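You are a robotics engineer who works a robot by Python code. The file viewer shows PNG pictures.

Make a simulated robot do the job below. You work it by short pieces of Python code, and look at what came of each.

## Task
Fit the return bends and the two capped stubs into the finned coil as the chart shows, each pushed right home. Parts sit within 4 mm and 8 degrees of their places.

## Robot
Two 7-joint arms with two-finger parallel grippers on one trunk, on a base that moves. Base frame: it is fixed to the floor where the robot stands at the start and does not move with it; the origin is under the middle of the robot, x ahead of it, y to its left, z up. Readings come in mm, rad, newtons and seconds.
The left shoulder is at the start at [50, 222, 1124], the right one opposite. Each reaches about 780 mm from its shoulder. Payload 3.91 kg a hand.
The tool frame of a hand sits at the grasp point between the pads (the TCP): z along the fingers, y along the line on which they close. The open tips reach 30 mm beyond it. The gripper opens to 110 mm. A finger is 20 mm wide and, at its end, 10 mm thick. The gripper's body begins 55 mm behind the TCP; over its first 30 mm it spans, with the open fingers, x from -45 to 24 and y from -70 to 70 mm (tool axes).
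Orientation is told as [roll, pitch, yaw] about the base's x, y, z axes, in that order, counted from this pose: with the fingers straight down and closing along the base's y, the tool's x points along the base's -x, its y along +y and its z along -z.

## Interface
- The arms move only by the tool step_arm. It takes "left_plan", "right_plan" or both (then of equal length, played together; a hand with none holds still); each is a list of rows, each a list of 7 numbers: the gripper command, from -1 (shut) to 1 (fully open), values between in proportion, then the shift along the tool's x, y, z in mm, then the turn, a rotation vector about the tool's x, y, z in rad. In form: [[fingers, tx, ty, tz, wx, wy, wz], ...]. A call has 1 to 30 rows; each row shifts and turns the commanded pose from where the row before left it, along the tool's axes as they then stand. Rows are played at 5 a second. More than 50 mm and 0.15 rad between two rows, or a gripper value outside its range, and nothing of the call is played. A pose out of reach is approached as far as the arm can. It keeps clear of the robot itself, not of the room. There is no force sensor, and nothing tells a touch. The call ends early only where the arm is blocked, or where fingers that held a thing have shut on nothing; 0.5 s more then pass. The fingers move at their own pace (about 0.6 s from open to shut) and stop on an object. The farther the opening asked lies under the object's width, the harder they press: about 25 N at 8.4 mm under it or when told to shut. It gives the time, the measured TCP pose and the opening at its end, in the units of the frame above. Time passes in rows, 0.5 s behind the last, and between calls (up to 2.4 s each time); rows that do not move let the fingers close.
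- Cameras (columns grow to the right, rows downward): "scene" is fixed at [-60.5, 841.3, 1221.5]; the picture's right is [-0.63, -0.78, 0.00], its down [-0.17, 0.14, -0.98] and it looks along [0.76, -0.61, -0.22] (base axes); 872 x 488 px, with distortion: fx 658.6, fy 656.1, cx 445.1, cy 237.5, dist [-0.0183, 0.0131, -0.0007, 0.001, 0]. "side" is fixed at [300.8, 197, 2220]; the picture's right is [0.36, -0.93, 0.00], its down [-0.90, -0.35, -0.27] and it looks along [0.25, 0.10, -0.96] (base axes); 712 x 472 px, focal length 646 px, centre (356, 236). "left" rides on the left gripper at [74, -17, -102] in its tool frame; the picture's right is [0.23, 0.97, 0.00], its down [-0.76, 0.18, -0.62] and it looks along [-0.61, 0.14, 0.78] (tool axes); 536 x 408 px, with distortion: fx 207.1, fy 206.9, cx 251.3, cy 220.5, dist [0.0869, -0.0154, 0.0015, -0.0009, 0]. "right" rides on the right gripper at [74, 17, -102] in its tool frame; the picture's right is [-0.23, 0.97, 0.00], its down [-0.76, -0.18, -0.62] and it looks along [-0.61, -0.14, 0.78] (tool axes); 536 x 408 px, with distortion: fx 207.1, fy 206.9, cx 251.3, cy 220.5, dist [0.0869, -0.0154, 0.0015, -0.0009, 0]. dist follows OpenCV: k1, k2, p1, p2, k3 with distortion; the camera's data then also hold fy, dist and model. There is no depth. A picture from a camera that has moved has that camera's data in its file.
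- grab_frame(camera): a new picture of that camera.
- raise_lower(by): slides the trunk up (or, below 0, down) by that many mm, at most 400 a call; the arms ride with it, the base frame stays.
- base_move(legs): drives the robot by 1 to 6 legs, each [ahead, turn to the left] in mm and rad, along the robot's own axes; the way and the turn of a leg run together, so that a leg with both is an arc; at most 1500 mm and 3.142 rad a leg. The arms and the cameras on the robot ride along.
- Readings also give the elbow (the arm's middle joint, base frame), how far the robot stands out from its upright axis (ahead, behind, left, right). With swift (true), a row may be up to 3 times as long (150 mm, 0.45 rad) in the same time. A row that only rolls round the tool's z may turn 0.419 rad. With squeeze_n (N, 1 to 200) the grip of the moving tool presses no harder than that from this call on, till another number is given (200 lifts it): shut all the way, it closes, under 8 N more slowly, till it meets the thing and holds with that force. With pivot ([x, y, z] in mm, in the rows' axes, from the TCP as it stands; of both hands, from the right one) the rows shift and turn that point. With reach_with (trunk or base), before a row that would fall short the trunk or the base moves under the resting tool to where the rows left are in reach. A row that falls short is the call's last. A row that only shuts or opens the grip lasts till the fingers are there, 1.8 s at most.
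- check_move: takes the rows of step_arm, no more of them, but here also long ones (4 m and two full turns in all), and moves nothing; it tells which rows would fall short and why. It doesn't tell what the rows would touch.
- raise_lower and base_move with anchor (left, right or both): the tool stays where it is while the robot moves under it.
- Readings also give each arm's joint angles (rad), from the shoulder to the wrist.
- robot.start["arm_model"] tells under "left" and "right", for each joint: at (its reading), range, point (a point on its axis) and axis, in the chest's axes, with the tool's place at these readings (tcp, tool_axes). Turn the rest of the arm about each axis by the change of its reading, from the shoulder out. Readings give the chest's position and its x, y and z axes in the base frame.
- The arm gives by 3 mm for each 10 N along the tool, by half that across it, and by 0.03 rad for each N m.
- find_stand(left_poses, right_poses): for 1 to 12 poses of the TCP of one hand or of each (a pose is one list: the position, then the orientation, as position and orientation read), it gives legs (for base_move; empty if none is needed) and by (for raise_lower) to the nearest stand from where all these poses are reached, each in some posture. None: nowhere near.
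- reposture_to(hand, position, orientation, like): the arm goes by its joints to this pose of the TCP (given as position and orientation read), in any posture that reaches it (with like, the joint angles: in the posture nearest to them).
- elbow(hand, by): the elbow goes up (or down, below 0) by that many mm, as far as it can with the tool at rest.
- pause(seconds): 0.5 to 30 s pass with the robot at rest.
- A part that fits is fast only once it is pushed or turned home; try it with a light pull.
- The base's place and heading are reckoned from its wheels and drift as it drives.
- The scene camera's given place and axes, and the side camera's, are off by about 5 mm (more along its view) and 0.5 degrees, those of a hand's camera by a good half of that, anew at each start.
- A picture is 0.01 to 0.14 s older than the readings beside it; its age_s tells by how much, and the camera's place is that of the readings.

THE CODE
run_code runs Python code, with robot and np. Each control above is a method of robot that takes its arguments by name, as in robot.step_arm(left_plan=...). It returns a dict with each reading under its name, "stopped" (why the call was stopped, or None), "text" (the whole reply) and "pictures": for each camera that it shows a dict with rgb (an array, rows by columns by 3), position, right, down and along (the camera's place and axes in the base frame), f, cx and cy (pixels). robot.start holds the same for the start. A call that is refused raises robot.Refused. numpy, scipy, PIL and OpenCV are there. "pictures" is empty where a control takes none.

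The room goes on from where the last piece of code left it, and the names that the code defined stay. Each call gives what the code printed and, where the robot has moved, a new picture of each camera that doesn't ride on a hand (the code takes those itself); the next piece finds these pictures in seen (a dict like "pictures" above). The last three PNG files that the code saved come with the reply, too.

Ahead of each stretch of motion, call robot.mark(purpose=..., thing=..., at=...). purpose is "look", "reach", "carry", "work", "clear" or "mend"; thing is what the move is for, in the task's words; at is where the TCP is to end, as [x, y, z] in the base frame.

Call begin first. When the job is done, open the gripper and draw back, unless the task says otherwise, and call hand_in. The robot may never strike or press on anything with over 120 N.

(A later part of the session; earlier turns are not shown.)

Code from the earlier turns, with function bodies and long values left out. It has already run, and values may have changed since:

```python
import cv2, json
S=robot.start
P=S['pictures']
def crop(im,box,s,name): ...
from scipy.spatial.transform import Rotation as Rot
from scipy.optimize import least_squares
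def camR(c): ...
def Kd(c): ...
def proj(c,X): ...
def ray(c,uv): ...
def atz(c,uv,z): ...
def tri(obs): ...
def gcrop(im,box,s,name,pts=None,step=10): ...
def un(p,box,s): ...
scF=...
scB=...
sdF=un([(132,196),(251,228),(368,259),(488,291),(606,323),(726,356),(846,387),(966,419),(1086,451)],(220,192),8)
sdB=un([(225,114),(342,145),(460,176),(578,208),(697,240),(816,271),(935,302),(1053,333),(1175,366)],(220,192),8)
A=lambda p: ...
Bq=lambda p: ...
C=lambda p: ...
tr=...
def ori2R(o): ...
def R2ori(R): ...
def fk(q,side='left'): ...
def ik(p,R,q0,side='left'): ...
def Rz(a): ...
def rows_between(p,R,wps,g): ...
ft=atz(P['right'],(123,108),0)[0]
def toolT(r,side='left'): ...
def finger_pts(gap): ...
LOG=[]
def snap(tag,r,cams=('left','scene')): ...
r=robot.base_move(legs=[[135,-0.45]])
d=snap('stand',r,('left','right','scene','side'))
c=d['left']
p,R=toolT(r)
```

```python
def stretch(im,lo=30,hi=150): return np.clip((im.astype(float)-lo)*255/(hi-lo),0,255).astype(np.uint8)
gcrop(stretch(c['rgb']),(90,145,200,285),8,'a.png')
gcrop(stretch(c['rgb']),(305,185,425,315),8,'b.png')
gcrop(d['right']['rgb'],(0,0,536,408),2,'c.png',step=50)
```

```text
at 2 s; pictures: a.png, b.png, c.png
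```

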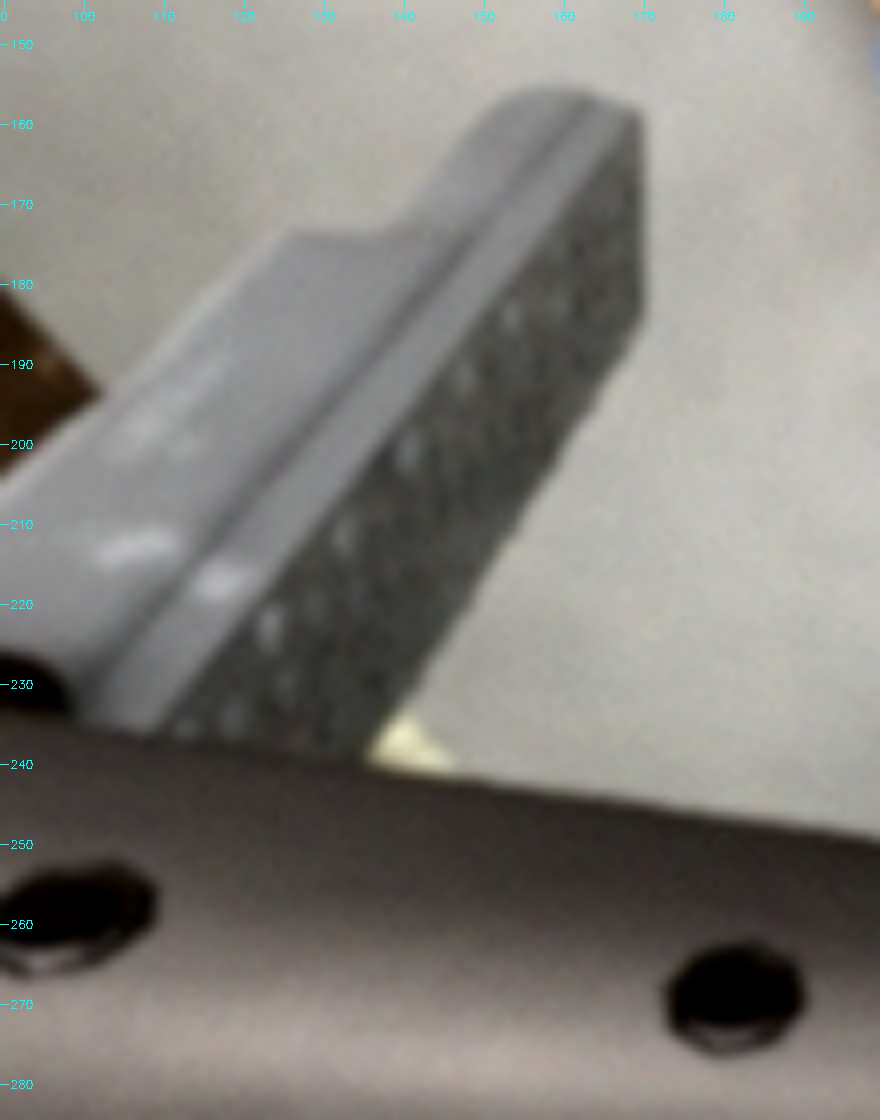

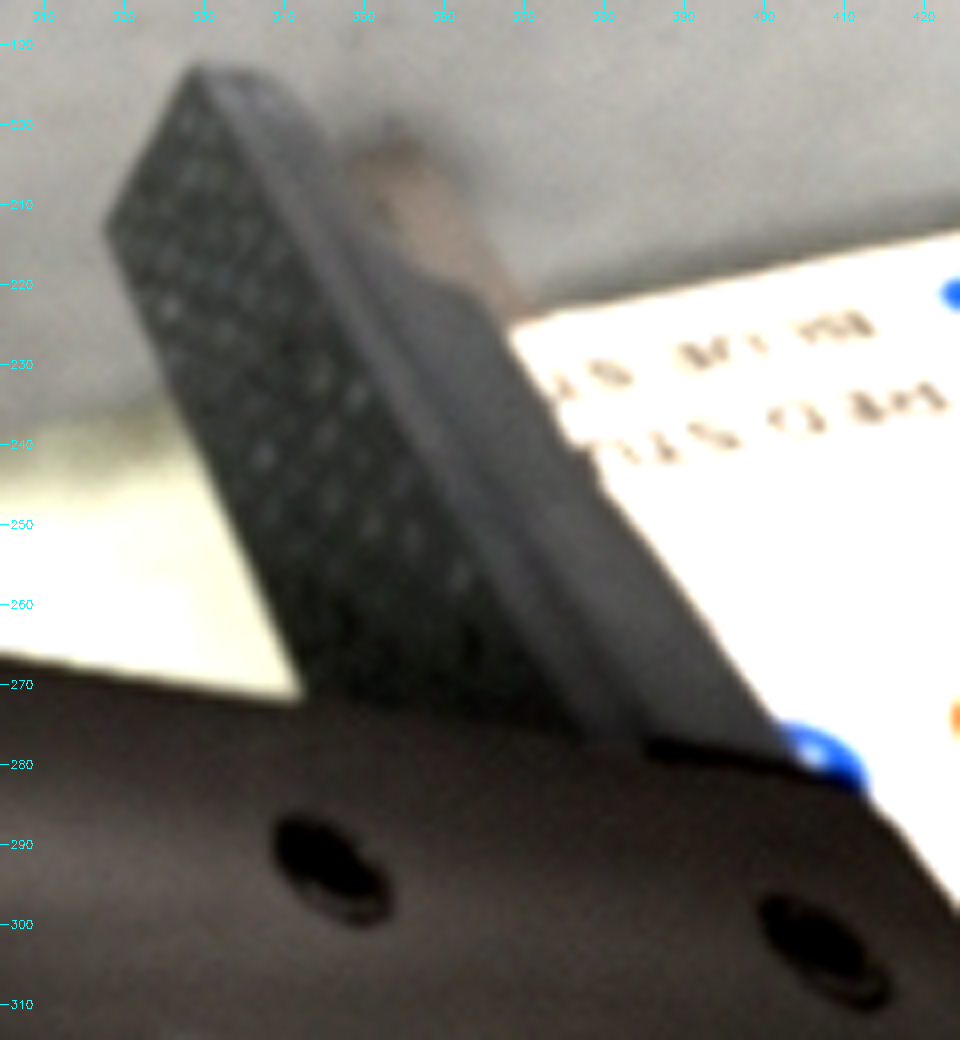

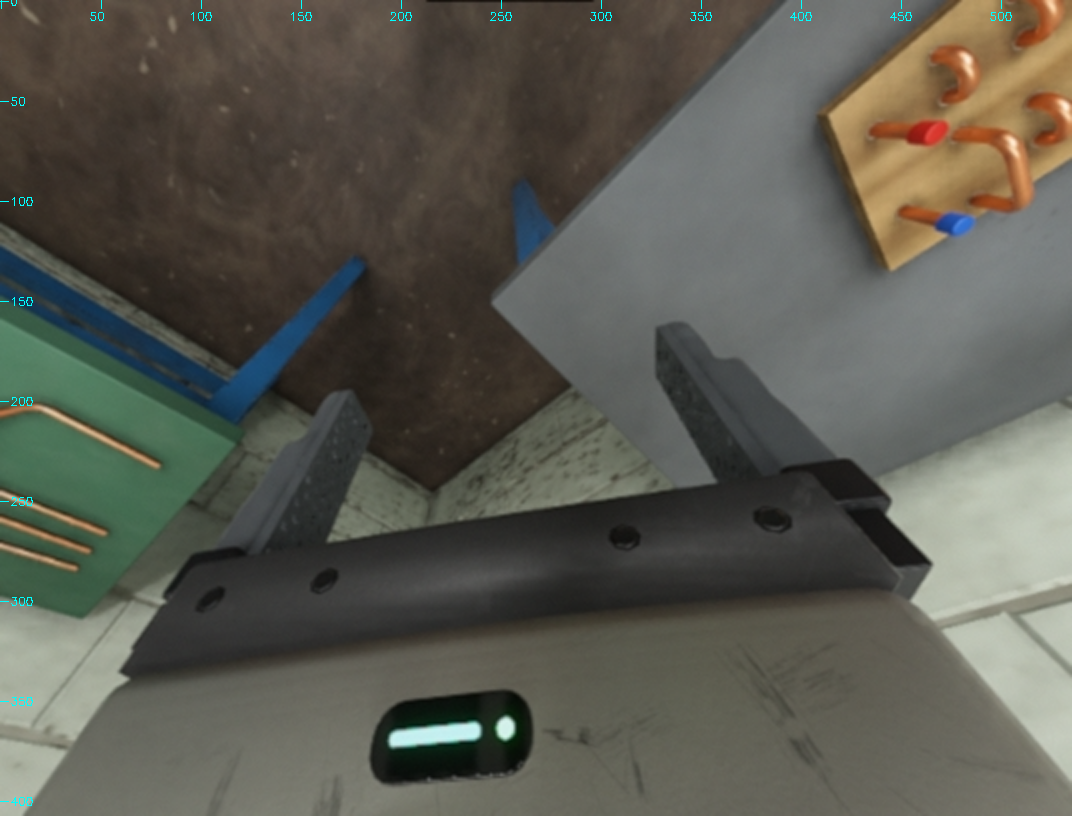

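```python
a_=np.arctan2(.228,.9736); e_=np.arctan2(.6233,.782)
def nomMount(side):
    s=1 if side=='left' else -1
    rt=np.array([s*np.sin(a_),np.cos(a_),0]); h=np.array([-np.cos(a_),s*np.sin(a_),0])
    al=h*np.sin(e_)+[0,0,np.cos(e_)]; dn=np.cross(al,rt)
    return np.array([73.7,-s*17.2,-102.]),np.array([rt,dn,al])
def tool_from_cam(c,side='left'):
    t,M=nomMount(side); R=camR(c).T@M
    return np.array(c['position'])-R@t,R
def tool_est(e,side='left'):
    p1,R1=tool_from_cam(e[side],side); p2,R2=toolT(e['r'],side)
    w=WREAD
    return p1+(p2-p1)*w, Rot.from_rotvec(w*Rot.from_matrix(R2@R1.T).as_rotvec()).as_matrix()@R1
WREAD=0.3
def rv(v): return cv2.Rodrigues(np.array(v,float))[0]
PAR={}  # name: [value, prior mean, prior sigma]
def addp(n,v,s):
    v=np.atleast_1d(np.array(v,float)); PAR[n]=[v.copy(),v.copy(),np.ones(len(v))*s]
addp('coil',[578,558,959,0.0995],[50,50,50,.2]); addp('pitch',31.75,.1)
addp('tray',[576,155,807,0.0995],[50,50,50,.2]); addp('tsp',[41.5,79.3],2); addp('tbox',[-36,126,21,-188],5)
addp('stubh',62,3); addp('redtop',[0,0],1);addp('bluetop',[0,0],1)
for n in('scene','side'): addp(n,np.zeros(6),[8,8,10,.01,.01,.01])
for n in('left','right'): addp(n,np.zeros(6),[2,2,2.5,.005,.005,.005])
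addp('odo',[0,0,0],[4,4,.015]); addp('fing',[10,30,0],[.4,.7,.3]); addp('screw',[20,-64,27,48],[5,5,5,5])
def V(): return {k:v[0] for k,v in PAR.items()}
def mouth(n,v=None):
    v=v or V(); i=int(n[1]); b=n[0]=='B'; pt=v['pitch'][0]
    return v['coil'][:3]+Rz_(v['coil'][3])@[b*pt*np.sqrt(.75),-(i+.5*b)*pt,0]
def Rz_(a): c,s=np.cos(a),np.sin(a); return np.array([[c,-s,0],[s,c,0],[0,0,1.]])
def slot(row,col,dx=0,dz=0,v=None):
    v=v or V(); return v['tray'][:3]+Rz_(v['tray'][3])@[row*v['tsp'][1]+dx*v['pitch'][0],-col*v['tsp'][0],dz]
TE={}
def toolpose(i,side='left',v=None):
    v=v or V()
    if (i,side) not in TE: TE[i,side]=tool_est(LOG[i],side)
    p,R=TE[i,side]; k=f'n{i}{side}'
    if k in v: p=p+v[k][:3]; R=rv(v[k][3:])@R
    if i==0: Q=Rz_(v['odo'][2]); p=Q@p+[*v['odo'][:2],0]; R=Q@R
    return p,R
def campose(i,cn,v=None):
    v=v or V()
    if cn in('scene','side'):
        return np.array(P[cn]['position'])+v[cn][:3], CR[cn]@rv(v[cn][3:]).T
    p,R=toolpose(i,cn,v); t,M=NM[cn]
    return p+R@(t+v[cn][:3]), M@rv(v[cn][3:]).T@R.T
CR={n:camR(P[n]) for n in('scene','side')}; NM={n:nomMount(n) for n in('left','right')}
def cam(i,cn,v=None):
    o,R=campose(i,cn,v); c=dict(LOG[i].get(cn,P[cn])); c.update(position=o,right=R[0],down=R[1],along=R[2]); return c
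def fproj(cn,o,R,X):
    c=P[cn]; Y=(np.atleast_2d(X)-o)@R.T; x=Y[:,0]/Y[:,2]; y=Y[:,1]/Y[:,2]
    k1,k2,p1,p2,_=c.get('dist',np.zeros(5)); r2=x*x+y*y; f=1+k1*r2+k2*r2*r2
    return np.c_[c['f']*(x*f+2*p1*x*y+p2*(r2+2*x*x))+c['cx'],c.get('fy',c['f'])*(y*f+p1*(r2+2*y*y)+2*p2*x*y)+c['cy']]
def point(s,i,v):
    t=s[0]
    if t=='m': return mouth(s[1],v)
    if t=='h': return slot(*s[1:],v=v)
    if t=='c': b=v['tbox']; return v['tray'][:3]+Rz_(v['tray'][3])@[b[0] if s[1][0]=='F' else b[1],b[2] if s[1][1]=='L' else b[3],0]
    if t=='top': return slot(0 if s[1]=='red' else 1,4,0,v['stubh'][0],v)+[*v[s[1]+'top'],0]
    if t=='f':
        p,R=toolpose(i,'left',v); return p+R@[s[1]*v['fing'][0],s[2]*(s[3]/2+v['fing'][2]),v['fing'][1]]
    if t=='s':
        p,R=toolpose(i,'left',v); w=v['screw']; return p+R@[w[0],np.sign(s[1])*w[1+abs(s[1])],w[1]]
OBS=[]
def ob(i,cn,s,uv,sg=.4):
    OBS.append((i,cn,s,np.array(uv,float),sg))
    side=cn if cn in('left','right') else 'left'
    if f'n{i}{side}' not in PAR: addp(f'n{i}{side}',np.zeros(6),[.4,.4,.4,.001,.001,.001])
def resid(v):
    out=[];cp={}
    for i,cn,s,uv,sg in OBS:
        if (i,cn) not in cp: cp[i,cn]=campose(i,cn,v)
        out.append((fproj(cn,*cp[i,cn],point(s,i,v))[0]+v['pp']-uv)/sg)
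    return np.array(out)
addp('pp',[0,0],.4)
def solve(show=('coil','pitch','tray','tsp','stubh','left','odo','fing','pp')):
    ks=list(PAR); n=np.cumsum([0]+[len(PAR[k][0]) for k in ks])
    m=np.concatenate([PAR[k][1] for k in ks]); s=np.concatenate([PAR[k][2] for k in ks]); x0=(np.concatenate([PAR[k][0] for k in ks])-m)/s
    def unp(x): y=m+x*s; return {k:y[n[j]:n[j+1]] for j,k in enumerate(ks)}
    r=least_squares(lambda x:np.r_[resid(unp(x)).ravel(),x],x0,loss='soft_l1',f_scale=2,x_scale='jac')
    v=unp(r.x); sd=np.sqrt(np.diag(np.linalg.inv(r.jac.T@r.jac)))*s
    for j,k in enumerate(ks):
        PAR[k][0]=v[k]
        if k in show: print(k,v[k].round(4).tolist(),'+-',sd[n[j]:n[j+1]].round(4).tolist())
    e=resid(v); print('rms',np.sqrt((e**2).mean()))
    for o,x in zip(OBS,e):
        if np.abs(x).max()>2.5: print(o[:3],x*o[4])
for k in range(9):
    ob(0,'scene',('m',f'F{k}'),scF[k],.3);ob(0,'scene',('m',f'B{k}'),scB[k],.3);ob(0,'side',('m',f'F{k}'),sdF[k],.3);ob(0,'side',('m',f'B{k}'),sdB[k],.3)
sp={'cFL':('c','FL'),'cFR':('c','FR'),'cBR':('c','BR'),'redtop':('top','red'),'bluetop':('top','blue'),'redbase':('h',0,4),'f0n':('h',0,0,-.5),'f0f':('h',0,0,.5),'f1n':('h',0,1,-.5),'f2n':('h',0,2,-.5),'f3n':('h',0,3,-.5),'b0n':('h',1,0,-.5),'b0f':('h',1,0,.5),'b1n':('h',1,1,-.5),'b2n':('h',1,2,-.5),'Ln':('h',1,3,-1)}
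for k,(a,b,c_) in tr.items():
    ob(0,'scene',sp[k],A(a),.5); ob(0,'side',sp[k],Bq(b),.4)
    if c_ is not None: ob(0,'right',sp[k],C(c_),.5)
ob(0,'side',('c','BL'),Bq((217,50)));ob(0,'side',('h',1,4),Bq((906,433)))
for k,uv in enumerate([(1008,570),(899,561),(790,551),(681,540),(569,529),(457,519),(344,509),(229,498)]): ob(0,'left',('m',f'F{k}'),un(uv,(180,170),7),.5)
for k,uv in enumerate([(1025,640),(922,630),(817,619),(712,609),(607,599),(501,590)]): ob(0,'left',('m',f'B{k}'),un(uv,(180,170),7),.5)
for s,uv in((('c','FR'),(122,88)),(('c','BL'),(1073,682)),(('top','red'),(112,333)),(('top','blue'),(248,599))): ob(0,'left',s,un(uv,(40,135),8),.5)
for s,uv in((('c','FR'),(60,419)),(('c','FL'),(902,42)),(('c','BL'),(1014,813)),(('c','BR'),(356,1033)),(('top','red'),(153,598)),(('top','blue'),(313,927)),(('h',0,4),(207,553)),(('h',1,4),(345,861)),
  (('h',0,3,-.5),(327,416)),(('h',0,2,-.5),(486,350)),(('h',0,1,-.5),(652,278)),(('h',0,0,-.5),(827,202)),(('h',0,3,.5),(385,563)),(('h',0,2,.5),(535,506)),(('h',0,1,.5),(689,442)),(('h',1,3,-1),(433,694)),(('h',1,2,-.5),(596,701)),(('h',1,1,-.5),(742,649)),(('h',1,0,-.5),(894,595))): ob(1,'left',s,un(uv,(160,20),7),.4)
for n,uv in(('F8',(599,436)),('F7',(907,315)),('F6',(1233,194)),('B8',(409,728)),('B7',(683,629)),('B6',(978,524))): ob(1,'left',('m',n),un(uv,(370,0),8),.5)
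for s,uv in((('c','FR'),(827,116)),(('c','BR'),(892,270)),(('top','red'),(935,132)),(('top','blue'),(962,225))): ob(1,'right',s,un(uv,(0,0),2),.9)
ob(1,'left',('f',1,-1,110),un((643,108),(90,145),8),.5);ob(1,'left',('f',-1,-1,110),un((647,316),(90,145),8),.4)
ob(1,'left',('f',1,1,110),un((192,60),(305,185),8),.5);ob(1,'left',('f',-1,1,110),un((102,228),(305,185),8),.4)
ob(1,'left',('s',-2),un((70,918),(90,145),8),1);ob(1,'left',('s',-1),un((733,997),(90,145),8),1);ob(1,'left',('s',1),un((333,870),(305,185),8),1);ob(1,'left',('s',2),un((826,953),(305,185),8),1)
for k,uv in zip((2,1,-1,-2),((287,281),(395,280),(657,278),(763,277))): ob(1,'scene',('s',k),un(uv,(480,65),8),.3)
for k,uv in zip((2,1,-1,-2),((357,339),(448,336),(654,329),(733,327))): ob(0,'scene',('s',k),un(uv,(480,50),6),.3)
ob(0,'scene',('f',-1,-1,110),un((794,733),(480,100),8),.5);ob(0,'scene',('f',1,1,110),un((316,846),(480,100),8),.5)
ob(1,'scene',('f',-1,-1,110),un((723,772),(480,65),8),.5);ob(1,'scene',('f',1,1,110),un((201,798),(480,65),8),.5)
solve(show=('coil','pitch','tray','tsp','tbox','stubh','left','right','scene','side','odo','fing','pp','screw'))
```

```text
coil [582.884, 560.9785, 952.9106, 0.1017] +- [1.2411, 1.3441, 1.0106, 0.0028]
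pitch [31.6728] +- [0.0838]
tray [582.5848, 158.8759, 797.2384, 0.1008] +- [0.961, 0.7813, 1.3597, 0.0025]
tsp [42.0566, 80.0433] +- [0.1533, 0.3536]
tbox [-35.1494, 130.458, 21.3341, -189.399] +- [0.3296, 0.6086, 0.4263, 0.6672]
stubh [60.0751] +- [0.6823]
scene [-2.3962, -9.5681, 0.8279, 0.0075, 0.0026, 0.0048] +- [2.8775, 2.5968, 1.3997, 0.0012, 0.0019, 0.0027]
side [-3.8842, -4.2847, -3.9386, -0.0023, -0.0053, 0.0019] +- [4.6828, 4.0926, 3.275, 0.0029, 0.0036, 0.0027]
left [0.5669, 0.6223, 1.8685, 0.0019, -0.0084, 0.0034] +- [0.4351, 0.2466, 0.8195, 0.0015, 0.0027, 0.002]
right [0.7562, -0.3416, -4.9126, 0.0049, 0.0009, -0.0039] +- [1.5742, 1.6672, 1.9887, 0.0035, 0.0035, 0.0033]
odo [-0.9375, 0.1831, 0.0047] +- [1.1906, 1.5599, 0.0021]
fing [9.7119, 30.1049, 0.3902] +- [0.1616, 0.6674, 0.2217]
screw [23.3902, -63.1732, 25.0661, 45.5718] +- [0.3983, 0.7501, 0.191, 0.2525]
pp [-0.3488, -0.4239] +- [0.3267, 0.3613]
rms 4.651058980384558
(0, 'left', ('m', 'F0')) [13.09  1.51]
(0, 'left', ('m', 'F1')) [13.24  1.2 ]
(0, 'left', ('m', 'F2')) [13.38  1.05]
(0, 'left', ('m', 'F3')) [13.48  1.07]
(0, 'left', ('m', 'F4')) [13.92  1.1 ]
(0, 'left', ('m', 'F5')) [14.24  1.01]
(0, 'left', ('m', 'F6')) [14.53  0.92]
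(0, 'left', ('m', 'F7')) [14.89  0.99]
(0, 'left', ('m', 'B0')) [-1.8  -0.49]
(0, 'left', ('m', 'B1')) [-1.91 -0.56]
(0, 'left', ('m', 'B2')) [-1.76 -0.46]
(0, 'left', ('m', 'B3')) [-1.67 -0.48]
(0, 'left', ('m', 'B4')) [-1.69 -0.48]
(0, 'left', ('m', 'B5')) [-1.7 -0.6]
at 2 s; pictures: none, as the robot has not moved
```

```python
for j,o in enumerate(OBS):
    if o[0]==0 and o[1]=='left' and o[2][0]=='m' and o[2][1][0]=='F': OBS[j]=(0,'left',('m',f'F{int(o[2][1][1])+1}'),o[3],o[4])
solve(show=('coil','pitch','tray','tsp','tbox','stubh','left','right','scene','side','odo','fing','pp','screw','redtop','bluetop'))
def bendline(c0,yaw,hs,span=31.75,low=0,rc=None,n=25):
    # centre line; hs = height of crown centre line above c0
    rc=rc or span/2; a=np.linspace(0,np.pi/2,n//2)
    half=np.r_[np.c_[np.full(6,span/2),np.linspace(low,hs-rc,6)],np.c_[span/2-rc+rc*np.cos(a),hs-rc+rc*np.sin(a)],np.c_[np.linspace(span/2-rc,0,4),np.full(4,hs)]]
    L=np.r_[half,half[::-1]*[-1,1]]
    return np.array(c0)+np.c_[L[:,0]*np.cos(yaw),L[:,0]*np.sin(yaw),L[:,1]]
def pj(i,cn,X): return fproj(cn,*campose(i,cn),np.array(X))+PAR['pp'][0]
def outline(i,cn,L,rad=4.76):
    o,_=campose(i,cn); k=np.r_[True,np.linalg.norm(np.diff(L,axis=0),axis=1)>1e-6]; L=L[k]
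    t=np.gradient(L,axis=0); n=np.cross(t,L-o); n/=np.linalg.norm(n,axis=1,keepdims=True)
    return pj(i,cn,np.r_[L+n*rad,L-n*rad])
ty=PAR['tray'][0][3]
pts=np.concatenate([outline(1,'scene',bendline(slot(r_,c_),ty,22)) for r_,c_ in((0,0),(0,1),(0,2),(0,3),(1,0),(1,1),(1,2))]+[outline(1,'scene',bendline(slot(1,3),ty,44,63.5,rc=14))])
gcrop(d['scene']['rgb'],(470,290,610,390),9,'a.png',pts)
```

```text
coil [581.7818, 562.9853, 953.6899, 0.1014] +- [1.1888, 1.2811, 0.9594, 0.0027]
pitch [31.7011] +- [0.081]
tray [581.0328, 160.5712, 798.1905, 0.1013] +- [0.8669, 0.7144, 1.278, 0.0025]
tsp [42.0481, 79.9444] +- [0.1492, 0.3462]
tbox [-35.1234, 130.0806, 21.1648, -189.296] +- [0.3219, 0.5844, 0.4125, 0.647]
stubh [60.2345] +- [0.6568]
redtop [-0.2108, 0.3859] +- [0.4145, 0.4486]
bluetop [-0.7811, 0.4087] +- [0.5218, 0.4695]
scene [-2.9873, -6.6842, 0.6508, 0.0073, 0.0022, 0.003] +- [2.7818, 2.5013, 1.3057, 0.0011, 0.0018, 0.0026]
side [-2.5333, -3.3555, -1.7642, -0.0022, -0.0027, 0.0018] +- [4.557, 4.01, 3.1748, 0.0028, 0.0035, 0.0026]
left [0.0483, 0.3292, 0.9605, -0.0003, -0.0035, 0.0016] +- [0.4068, 0.2381, 0.8012, 0.0014, 0.0023, 0.002]
right [1.1722, 1.0082, -4.0447, 0.002, 0.0011, -0.0072] +- [1.6035, 1.6631, 1.8692, 0.0033, 0.0035, 0.0034]
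odo [1.016, -1.6713, 0.0051] +- [1.1228, 1.5023, 0.002]
fing [9.6864, 30.1599, 0.5879] +- [0.1584, 0.6665, 0.2263]
screw [23.0398, -63.7084, 25.2049, 45.7997] +- [0.3656, 0.7396, 0.1857, 0.2449]
pp [-0.1352, -0.0128] +- [0.2956, 0.3116]
rms 0.470402377840107
at 2 s; pictures: a.png
```

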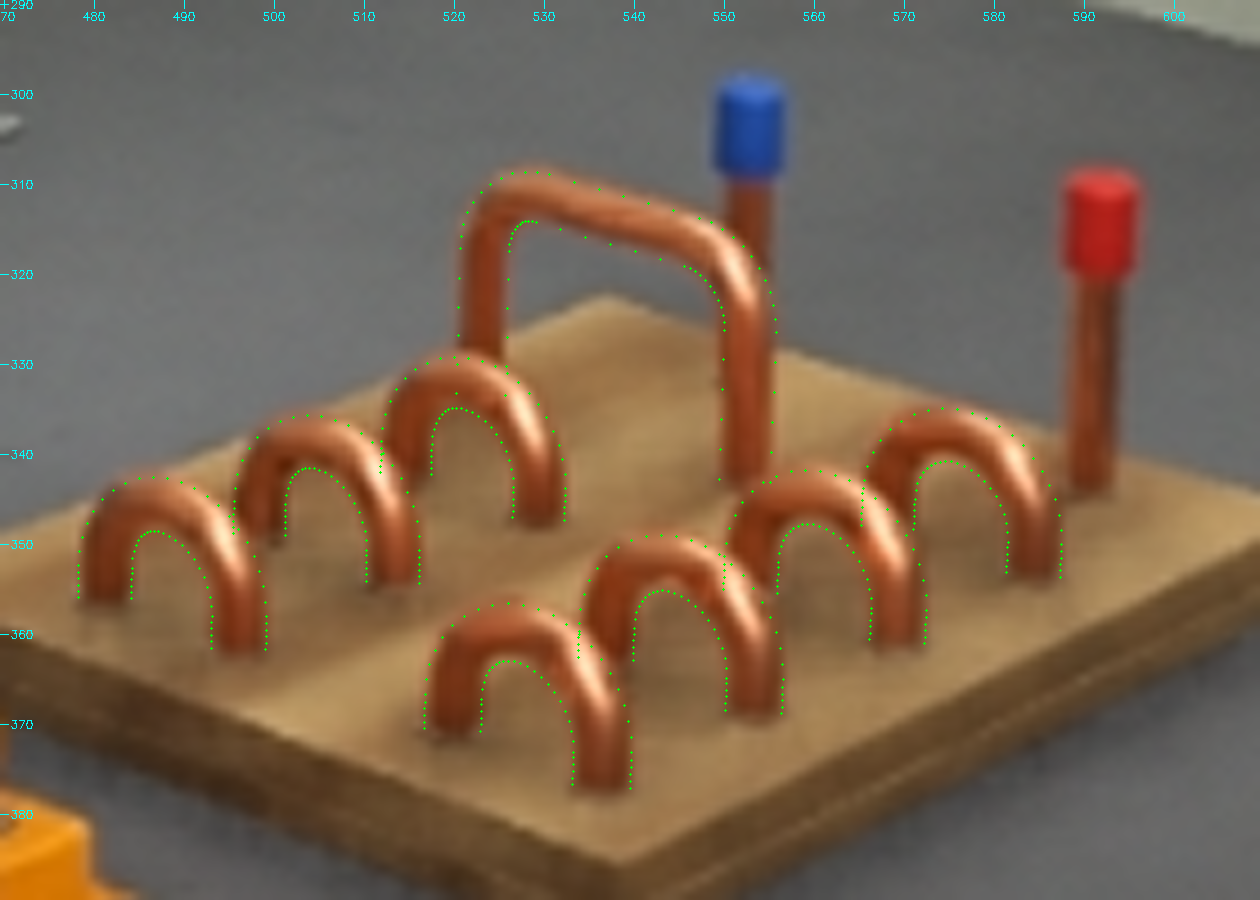

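```python
def Ryaw(y): return ori2R([0,0,y])
def gcmd(gap): return float(np.clip(gap/55-1,-1,1))
p_,R_=toolpose(1); ST={'p':p_.copy(),'R':R_.copy(),'gap':110.}
def plan(pts,R2=None,gap=None,vmax=45,acc=14,blend=35,rspan=(0,1),gspan=(0,1),wmax=.14):
    p0,Ra,g0=ST['p'],ST['R'],ST['gap']; R2=Ra if R2 is None else R2; gap=g0 if gap is None else gap
    Q=[p0]+[np.array(q,float) for q in pts]; D=[Q[0]]
    for k in range(1,len(Q)-1):
        a,b=Q[k-1]-Q[k],Q[k+1]-Q[k]; la,lb=np.linalg.norm(a),np.linalg.norm(b); bl=blend[k-1] if np.ndim(blend) else blend
        s,e=Q[k]+a/la*min(bl,la*(1 if k==1 else .5)),Q[k]+b/lb*min(bl,lb*(1 if k==len(Q)-2 else .5))
        D+=[(1-t)**2*s+2*t*(1-t)*Q[k]+t*t*e for t in np.linspace(0,1,15)]
    D=np.array(D+[Q[-1]]); s=np.r_[0,np.cumsum(np.linalg.norm(np.diff(D,axis=0),axis=1)+1e-9)]; L=s[-1]
    w=Rot.from_matrix(Ra.T@R2).as_rotvec(); v=vmax
    while True:
        vp=min(v,np.sqrt(L*acc)); ta=vp/acc; T=L/vp+ta; n=max(1,int(np.ceil(T-1e-6))); t=np.linspace(0,T,n+1)
        u=np.where(t<ta,.5*acc*t*t,np.where(t>T-ta,L-.5*acc*(T-t)**2,vp*(t-ta/2)))
        fr=np.clip((u/L-rspan[0])/(rspan[1]-rspan[0]),0,1)
        if np.diff(fr).max()*np.linalg.norm(w)<=wmax: break
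        v=vp*.96
    fg=np.clip((u/L-gspan[0])/(gspan[1]-gspan[0]),0,1)
    wps=[(np.array([np.interp(x,s,D[:,k]) for k in range(3)]),Ra@rv(w*f)) for x,f in zip(u[1:],fr[1:])]
    rows=rows_between(p0,Ra,wps,0)
    for r_,f in zip(rows,fg[1:]): r_[0]=gcmd(g0+(gap-g0)*f)
    return rows,wps,gap
def brief(r):
    p,R=toolT(r)
    print('t',r['clock'],'pos',p,'dev',p-ST['p'],'rot dev',(Rot.from_matrix(R@ST['R'].T).as_rotvec()*1000).round(0),'gap',r['left_finger_gap'],'q',np.array(r['left_joint angles']),'chest z',r['chest position'][2],'STOP '+str(r['stopped']) if r['stopped'] else '')
def play(rows,wps,gap,check=True):
    if check:
        t=robot.check_move(left_plan=rows)['text']
        if 'every row is in reach' not in t: raise RuntimeError(t)
    r=robot.step_arm(left_plan=rows); ST.update(p=wps[-1][0],R=wps[-1][1],gap=gap,r=r); brief(r)
    if r['stopped']: print(r['text']); raise RuntimeError('stopped')
    return r
def go(*a,**k): return play(*plan(*a,**k))
ty=PAR['tray'][0][3]; G=slot(0,0,0,42)
robot.mark(purpose='reach',thing='short return bend on the tray',at=G.round(1).tolist())
r=go([G+[0,0,130],G+[0,0,35]],Ryaw(ty),gap=24,blend=60,rspan=(0,.75),gspan=(0,.7))
print(r['text'],r['pictures'].keys())
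d=snap('pre1',r); i=len(LOG)-1
print(tool_from_cam(d['left'])[0]-ST['p'])
def traypts(i,cn,left): return np.concatenate([outline(i,cn,bendline(slot(r_,c_),ty,22)) for r_,c_ in left]+[outline(i,cn,bendline(slot(1,3),ty,44,63.5,rc=14))])
allb=[(0,0),(0,1),(0,2),(0,3),(1,0),(1,1),(1,2)]
gcrop(d['left']['rgb'],(0,0,536,408),2,'a.png',step=50)
gcrop(d['left']['rgb'],(130,80,330,250),6,'b.png',traypts(i,'left',allb))
```

```text
t 4.3 pos [581.2 163.6 877.9] dev [0.17 3.03 2.71] rot dev [-2. -2. -4.] gap 23.9 q [-0.46  1.76  0.14  2.15  1.54 -1.21  1.19] chest z 1125.7 
clock: 4.3
left_position: [581.2, 163.6, 877.9]
left_orientation: [-0.002, -0.002, 0.097]
left_finger_gap: 23.9
left_joint angles: [-0.457, 1.759, 0.145, 2.149, 1.539, -1.208, 1.187]
left_elbow: [437.5, 393.6, 1168.3]
right_position: [457.8, -266.2, 1119.6]
right_orientation: [0.0, 0.0, -0.449]
right_finger_gap: 110.2
right_joint angles: [1.752, 0.401, -1.175, 1.681, -1.332, 2.009, -1.775]
right_elbow: [284.6, -459.9, 1184.7]
left joints allow a turn about the tool's z of: [4.189, -1.745]
trunk travel left (down, up): [-366.0, 116.0]
robot x, y, heading: [130.0, -29.9, -0.447]
stands out: [442.0, 293.0, 582.0, 389.0]
chest position: [130.7, -30.6, 1125.7]
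chest axes: [[0.9008, -0.4343, -0.0001], [0.4343, 0.9008, 0.0001], [0.0001, -0.0002, 1.0]] dict_keys([])
[-0.38  2.48  3.8 ]
at 4 s; pictures: scene, side, a.png, b.png
```

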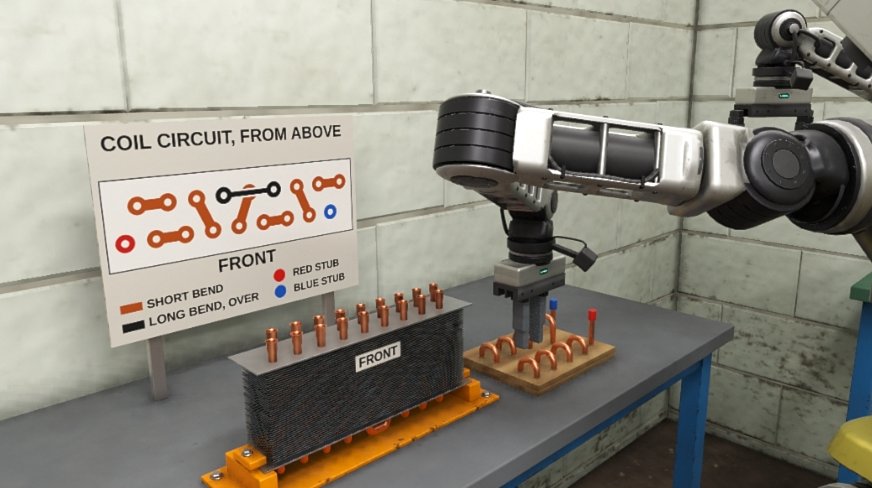

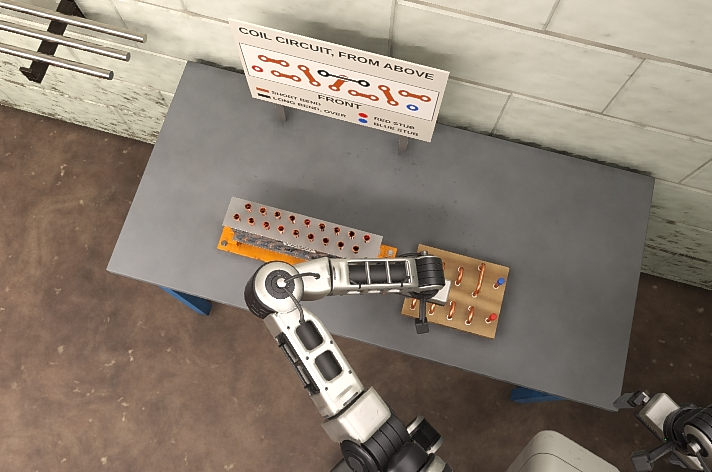

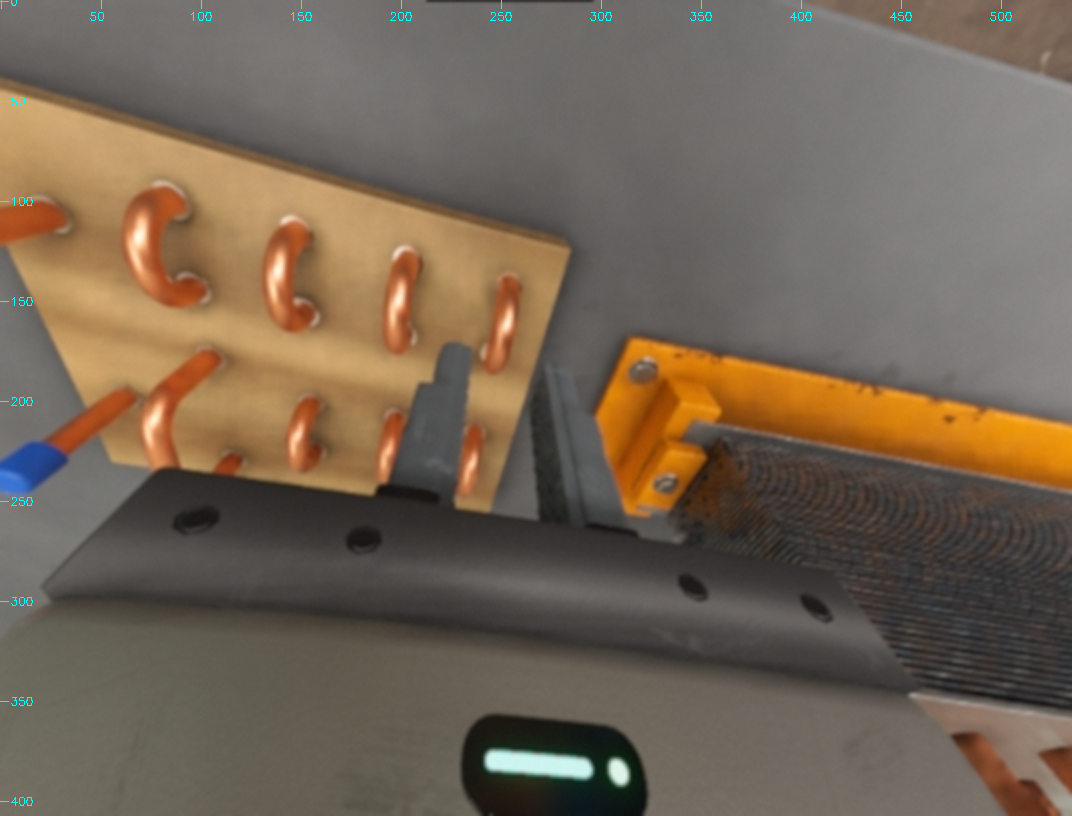

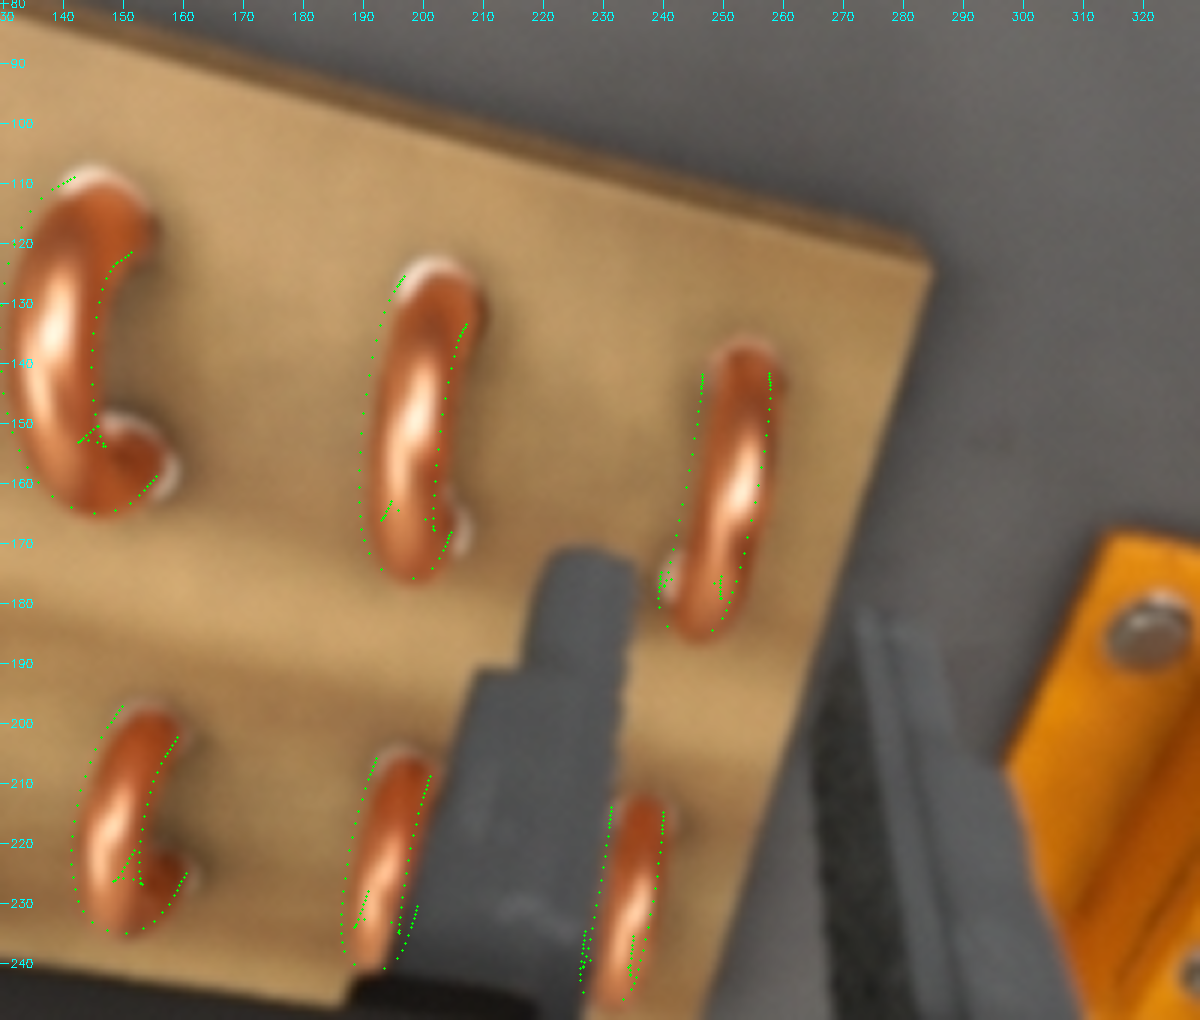

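```python
g=robot.grab_frame(camera='left'); print(g['text']); c2=g['pictures']['left']
print(tool_from_cam(c2)[0]-ST['p'],Rot.from_matrix(tool_from_cam(c2)[1]@ST['R'].T).as_rotvec()*1000,c2['age_s'])
def shift(a,b,box):
    x0,y0,x1,y1=box; f=lambda im:cv2.cvtColor(im[y0:y1,x0:x1],cv2.COLOR_RGB2GRAY).astype(np.float32)
    w=np.eye(2,3,dtype=np.float32); cv2.findTransformECC(f(a),f(b),w,cv2.MOTION_TRANSLATION,(3,100,1e-6),None,1); return w[:,2]
print(shift(d['left']['rgb'],c2['rgb'],(120,90,290,165)))
print(robot.check_move(left_plan=[[0,0,0,0,0,0,0]]))
```

```text
taken
[-0.38  2.48  3.8 ] [-0.69 -1.47 -4.79] 0.035
[-0.01 -0.01]
{'stopped': None, 'text': 'every row is in reach', 'every row is in reach': '', 'pictures': {}}
at 4 s; pictures: scene, side
```

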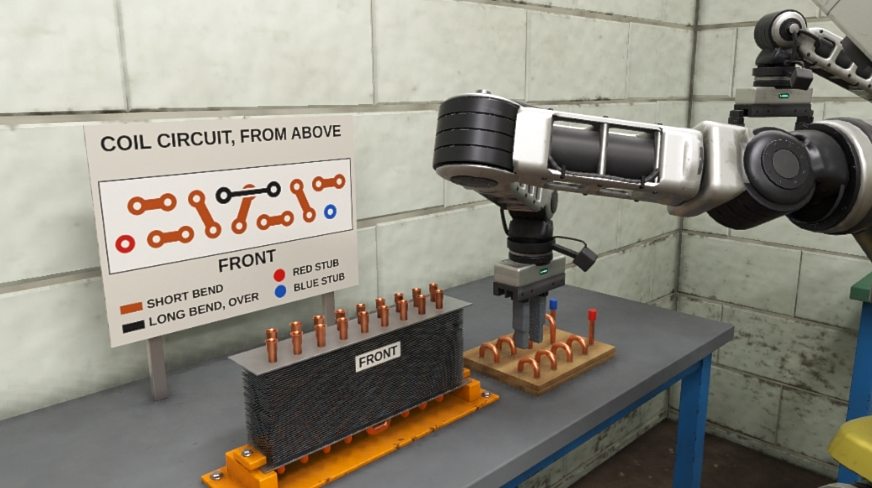

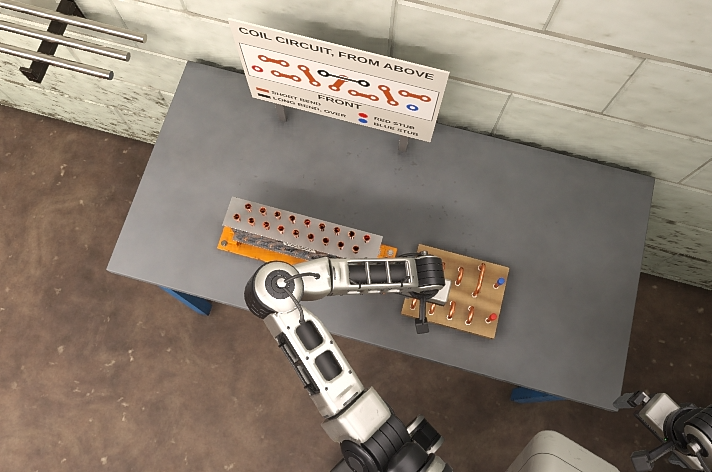

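```python
from scipy.ndimage import map_coordinates, gaussian_filter
def redness(im):
    f=im.astype(float); return (f[...,0]-f[...,1])/(f[...,0]+f[...,1]+20)
def sil(i,cn,spheres,ss=8):
    # silhouette (points, outward normals) of a union of convex hulls of 3D point sets
    Ps=[pj(i,cn,s) for s in spheres]; a=np.concatenate(Ps); o=np.floor(a.min(0))-3; sz=((np.ceil(a.max(0))+3-o)*ss).astype(int)
    m=np.zeros((sz[1],sz[0]),np.uint8)
    for q in Ps: cv2.fillConvexPoly(m,cv2.convexHull(np.round((q-o)*ss*16).astype(np.int32)),255,cv2.LINE_8,4)
    cs=np.concatenate([k[::ss//2,0] for k in cv2.findContours(m,cv2.RETR_LIST,cv2.CHAIN_APPROX_NONE)[0]])
    b=gaussian_filter(m.astype(float),ss*.5); gy,gx=np.gradient(b); n=-np.c_[gx[cs[:,1],cs[:,0]],gy[cs[:,1],cs[:,0]]]; n/=np.linalg.norm(n,axis=1,keepdims=True)+1e-9
    return cs/ss+o,n
def tube(L,rad=4.76):
    k=np.r_[True,np.linalg.norm(np.diff(L,axis=0),axis=1)>1e-6]; L=L[k]; t=np.gradient(L,axis=0); t/=np.linalg.norm(t,axis=1,keepdims=True)
    an=np.linspace(0,2*np.pi,32,endpoint=False); rings=[]
    for p,tt in zip(L,t):
        u=np.cross(tt,[.31,.83,.46]); u/=np.linalg.norm(u); w=np.cross(tt,u); rings.append(p+rad*(np.outer(np.cos(an),u)+np.outer(np.sin(an),w)))
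    return [np.r_[a,b] for a,b in zip(rings,rings[1:])]
def edges(F,pts,n,rng=3,sign=-1):
    s=np.arange(-rng-1,rng+1.01,.1); q=pts[:,None]+n[:,None]*s[None,:,None]
    pr=map_coordinates(F,[q[...,1],q[...,0]],order=3,mode='nearest'); g=(pr[:,20:]-pr[:,:-20]); g=np.abs(g) if sign==0 else sign*g
    k=g.argmax(1); ok=(k>0)&(k<g.shape[1]-1)
    return s[10:-10][k],g.max(1)*ok
def align(F,pts,n,mask=None,thr=.04,rng=3):
    sh=np.zeros(2)
    for it in range(3):
        q=pts+sh; e,w=edges(F,q,n,rng if it==0 else 2); ok=(w>thr)&(q[:,0]>2)&(q[:,1]>2)&(q[:,0]<F.shape[1]-3)&(q[:,1]<F.shape[0]-3)
        if mask is not None: ok&=map_coordinates(mask.astype(float),[q[:,1],q[:,0]],order=0)<.5
        if ok.sum()<10: return None
        M=np.c_[n[ok],np.ones(ok.sum())]
        r=least_squares(lambda x:np.r_[M@x-e[ok],x[2]*1.0],np.zeros(3),loss='soft_l1',f_scale=.3); sh=sh+r.x[:2]
    return sh,r.x[2],ok.mean(),np.median(np.abs(r.fun))
F=redness(d['left']['rgb'])
for rc in((0,0),(0,1),(0,2),(0,3),(1,2)):
    pts,n=sil(i,'left',tube(bendline(slot(*rc),ty,22))); a=align(F,pts,n); print(rc,a)
    ob(i,'left',('h',*rc,0,12),pj(i,'left',slot(*rc,0,12))[0]+a[0],.4)
ob(i,'left',('c','FL'),un((936,267),(130,80),6),.5)
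gcrop(stretch(d['left']['rgb']),(195,160,315,270),8,'a.png',pj(i,'left',finger_pts(24)@toolpose(i)[1].T+toolpose(i)[0]))
gcrop(d['scene']['rgb'],(485,255,580,360),9,'b.png',pj(i,'scene',finger_pts(24)@toolpose(i)[1].T+toolpose(i)[0]))
solve()
```

```text
(0, 0) (array([1.83, 1.51]), np.float64(-0.06672013424263969), np.float64(1.0), np.float64(0.33138974889683837))
(0, 1) (array([1.59, 1.88]), np.float64(0.016311633620600067), np.float64(1.0), np.float64(0.3828914996235128))
(0, 2) (array([1.08, 1.64]), np.float64(-0.1721621931427294), np.float64(1.0), np.float64(0.3732932993837521))
(0, 3) (array([0.49, 1.27]), np.float64(-0.3424586986630601), np.float64(1.0), np.float64(0.26082160102437313))
(1, 2) (array([0.33, 1.64]), np.float64(-0.3180016816623145), np.float64(1.0), np.float64(0.480481562730102))
coil [581.8823, 562.329, 954.7958, 0.1008] +- [1.0514, 0.943, 0.8446, 0.0027]
pitch [31.5941] +- [0.0709]
tray [580.7599, 161.6775, 800.1581, 0.1006] +- [0.5158, 0.4705, 1.0036, 0.0023]
tsp [41.9282, 79.5738] +- [0.1343, 0.3105]
stubh [59.7911] +- [0.6394]
left [-0.2386, 0.2503, 1.1589, -0.0006, -0.002, 0.002] +- [0.3601, 0.2281, 0.7624, 0.0013, 0.0019, 0.0019]
odo [2.0757, -1.6399, 0.0049] +- [1.0039, 1.4317, 0.002]
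fing [9.6615, 30.1455, 0.4905] +- [0.158, 0.6662, 0.1998]
pp [-0.3565, -0.1077] +- [0.2986, 0.3122]
rms 0.4797414482561459
at 4 s; pictures: a.png, b.png
```

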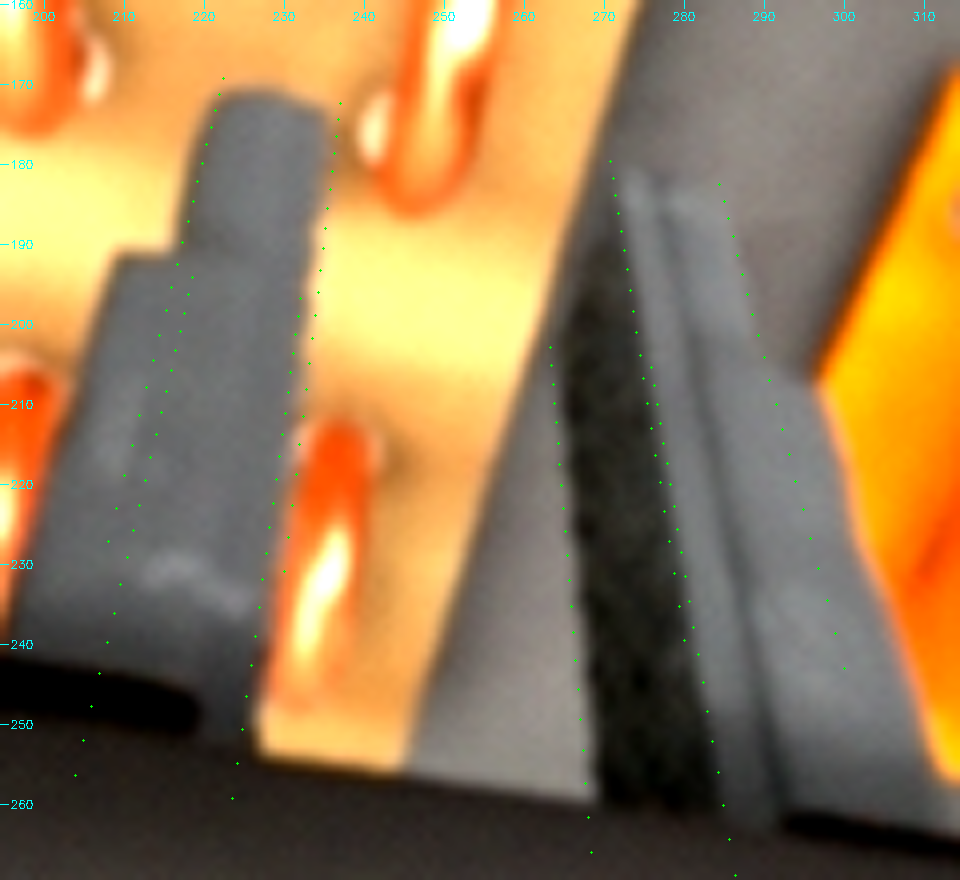

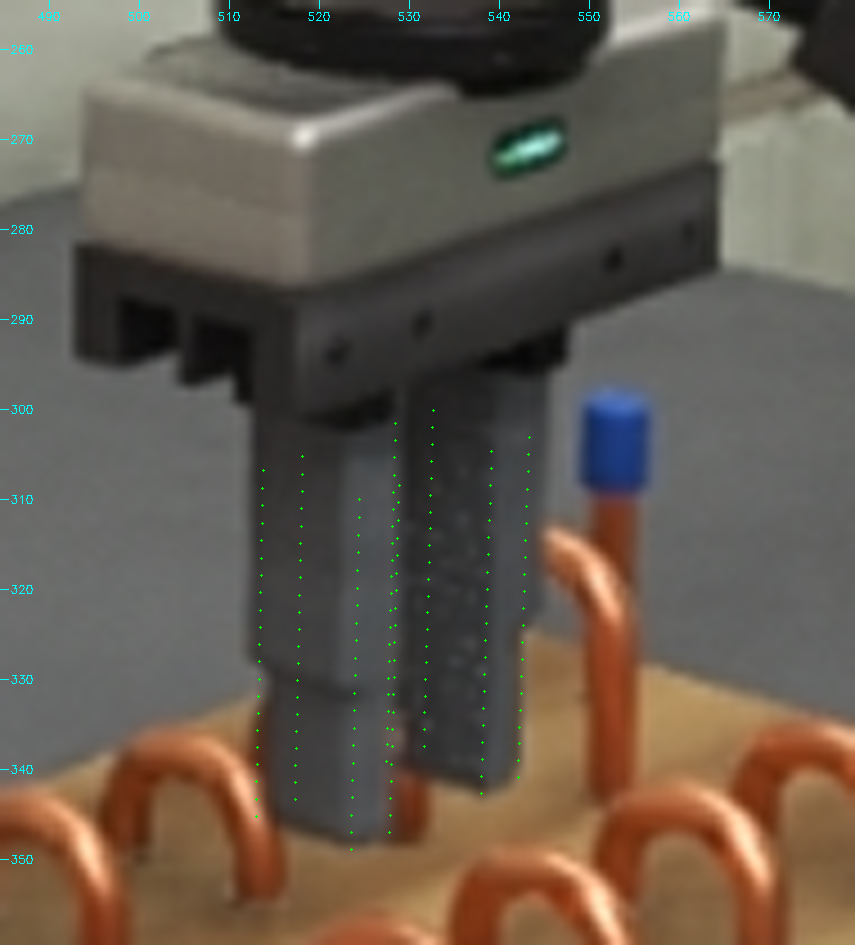

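```python
for k,uv in zip((2,1,-1,-2),((336,353),(421,323),(615,258),(690,232))): ob(i,'scene',('s',k),un(uv,(485,255),9),.3)
ob(i,'left',('f',1,-1,24),un((334,108),(195,160),8),.5); ob(i,'left',('f',1,1,24),un((617,167),(195,160),8),.7)
PAR['pitch'][2][:]=.04; PAR['tsp'][1][:]=[42,80]; PAR['tsp'][2][:]=.1
solve(show=('coil','pitch','tray','tsp','left','fing','pp','n2left','n1left'))
ST['p'],ST['R']=toolpose(i); print(ST['p'])
ty=PAR['tray'][0][3]; G=slot(0,0,0,42)
r=go([G+[0,0,20],G],Ryaw(ty),rspan=(0,.5))
d=snap('at1',r); i=len(LOG)-1; print(tool_from_cam(d['left'])[0]-ST['p'],Rot.from_matrix(tool_from_cam(d['left'])[1]@ST['R'].T).as_rotvec()*1000)
gcrop(d['left']['rgb'],(130,100,330,270),6,'b.png',traypts(i,'left',allb))
```

```text
coil [581.6886, 563.607, 954.2577, 0.1016] +- [1.0112, 0.6094, 0.8057, 0.0026]
pitch [31.7071] +- [0.038]
tray [580.9044, 161.6755, 799.2841, 0.1007] +- [0.4885, 0.4419, 0.8794, 0.0023]
tsp [42.0481, 79.9748] +- [0.0743, 0.095]
left [-0.0285, 0.1654, 0.9892, -0.0009, -0.0024, 0.0018] +- [0.3212, 0.2184, 0.7461, 0.0013, 0.0019, 0.0019]
fing [9.6406, 30.1837, 0.5746] +- [0.1442, 0.6684, 0.1663]
pp [-0.3036, -0.0743] +- [0.2821, 0.3044]
n1left [0.1181, 0.2796, 0.0467, 0.0003, 0.0006, -0.0001] +- [0.3526, 0.3603, 0.3127, 0.0009, 0.0009, 0.0009]
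n2left [-0.0362, -0.3487, -0.4475, 0.0002, 0.0004, -0.0] +- [0.3547, 0.3701, 0.3793, 0.0009, 0.001, 0.0009]
rms 0.4956282193801041
[580.78 162.87 878.21]
t 5.5 pos [580.4 161.4 838.3] dev [-0.5  -0.28 -2.98] rot dev [-1.  3.  3.] gap 23.9 q [-0.69  1.85  0.2   2.11  1.5  -1.03  1.24] chest z 1125.7 
[-1.15 -1.2  -2.05] [-0.77  3.52  3.18]
at 5 s; pictures: scene, side, b.png
```

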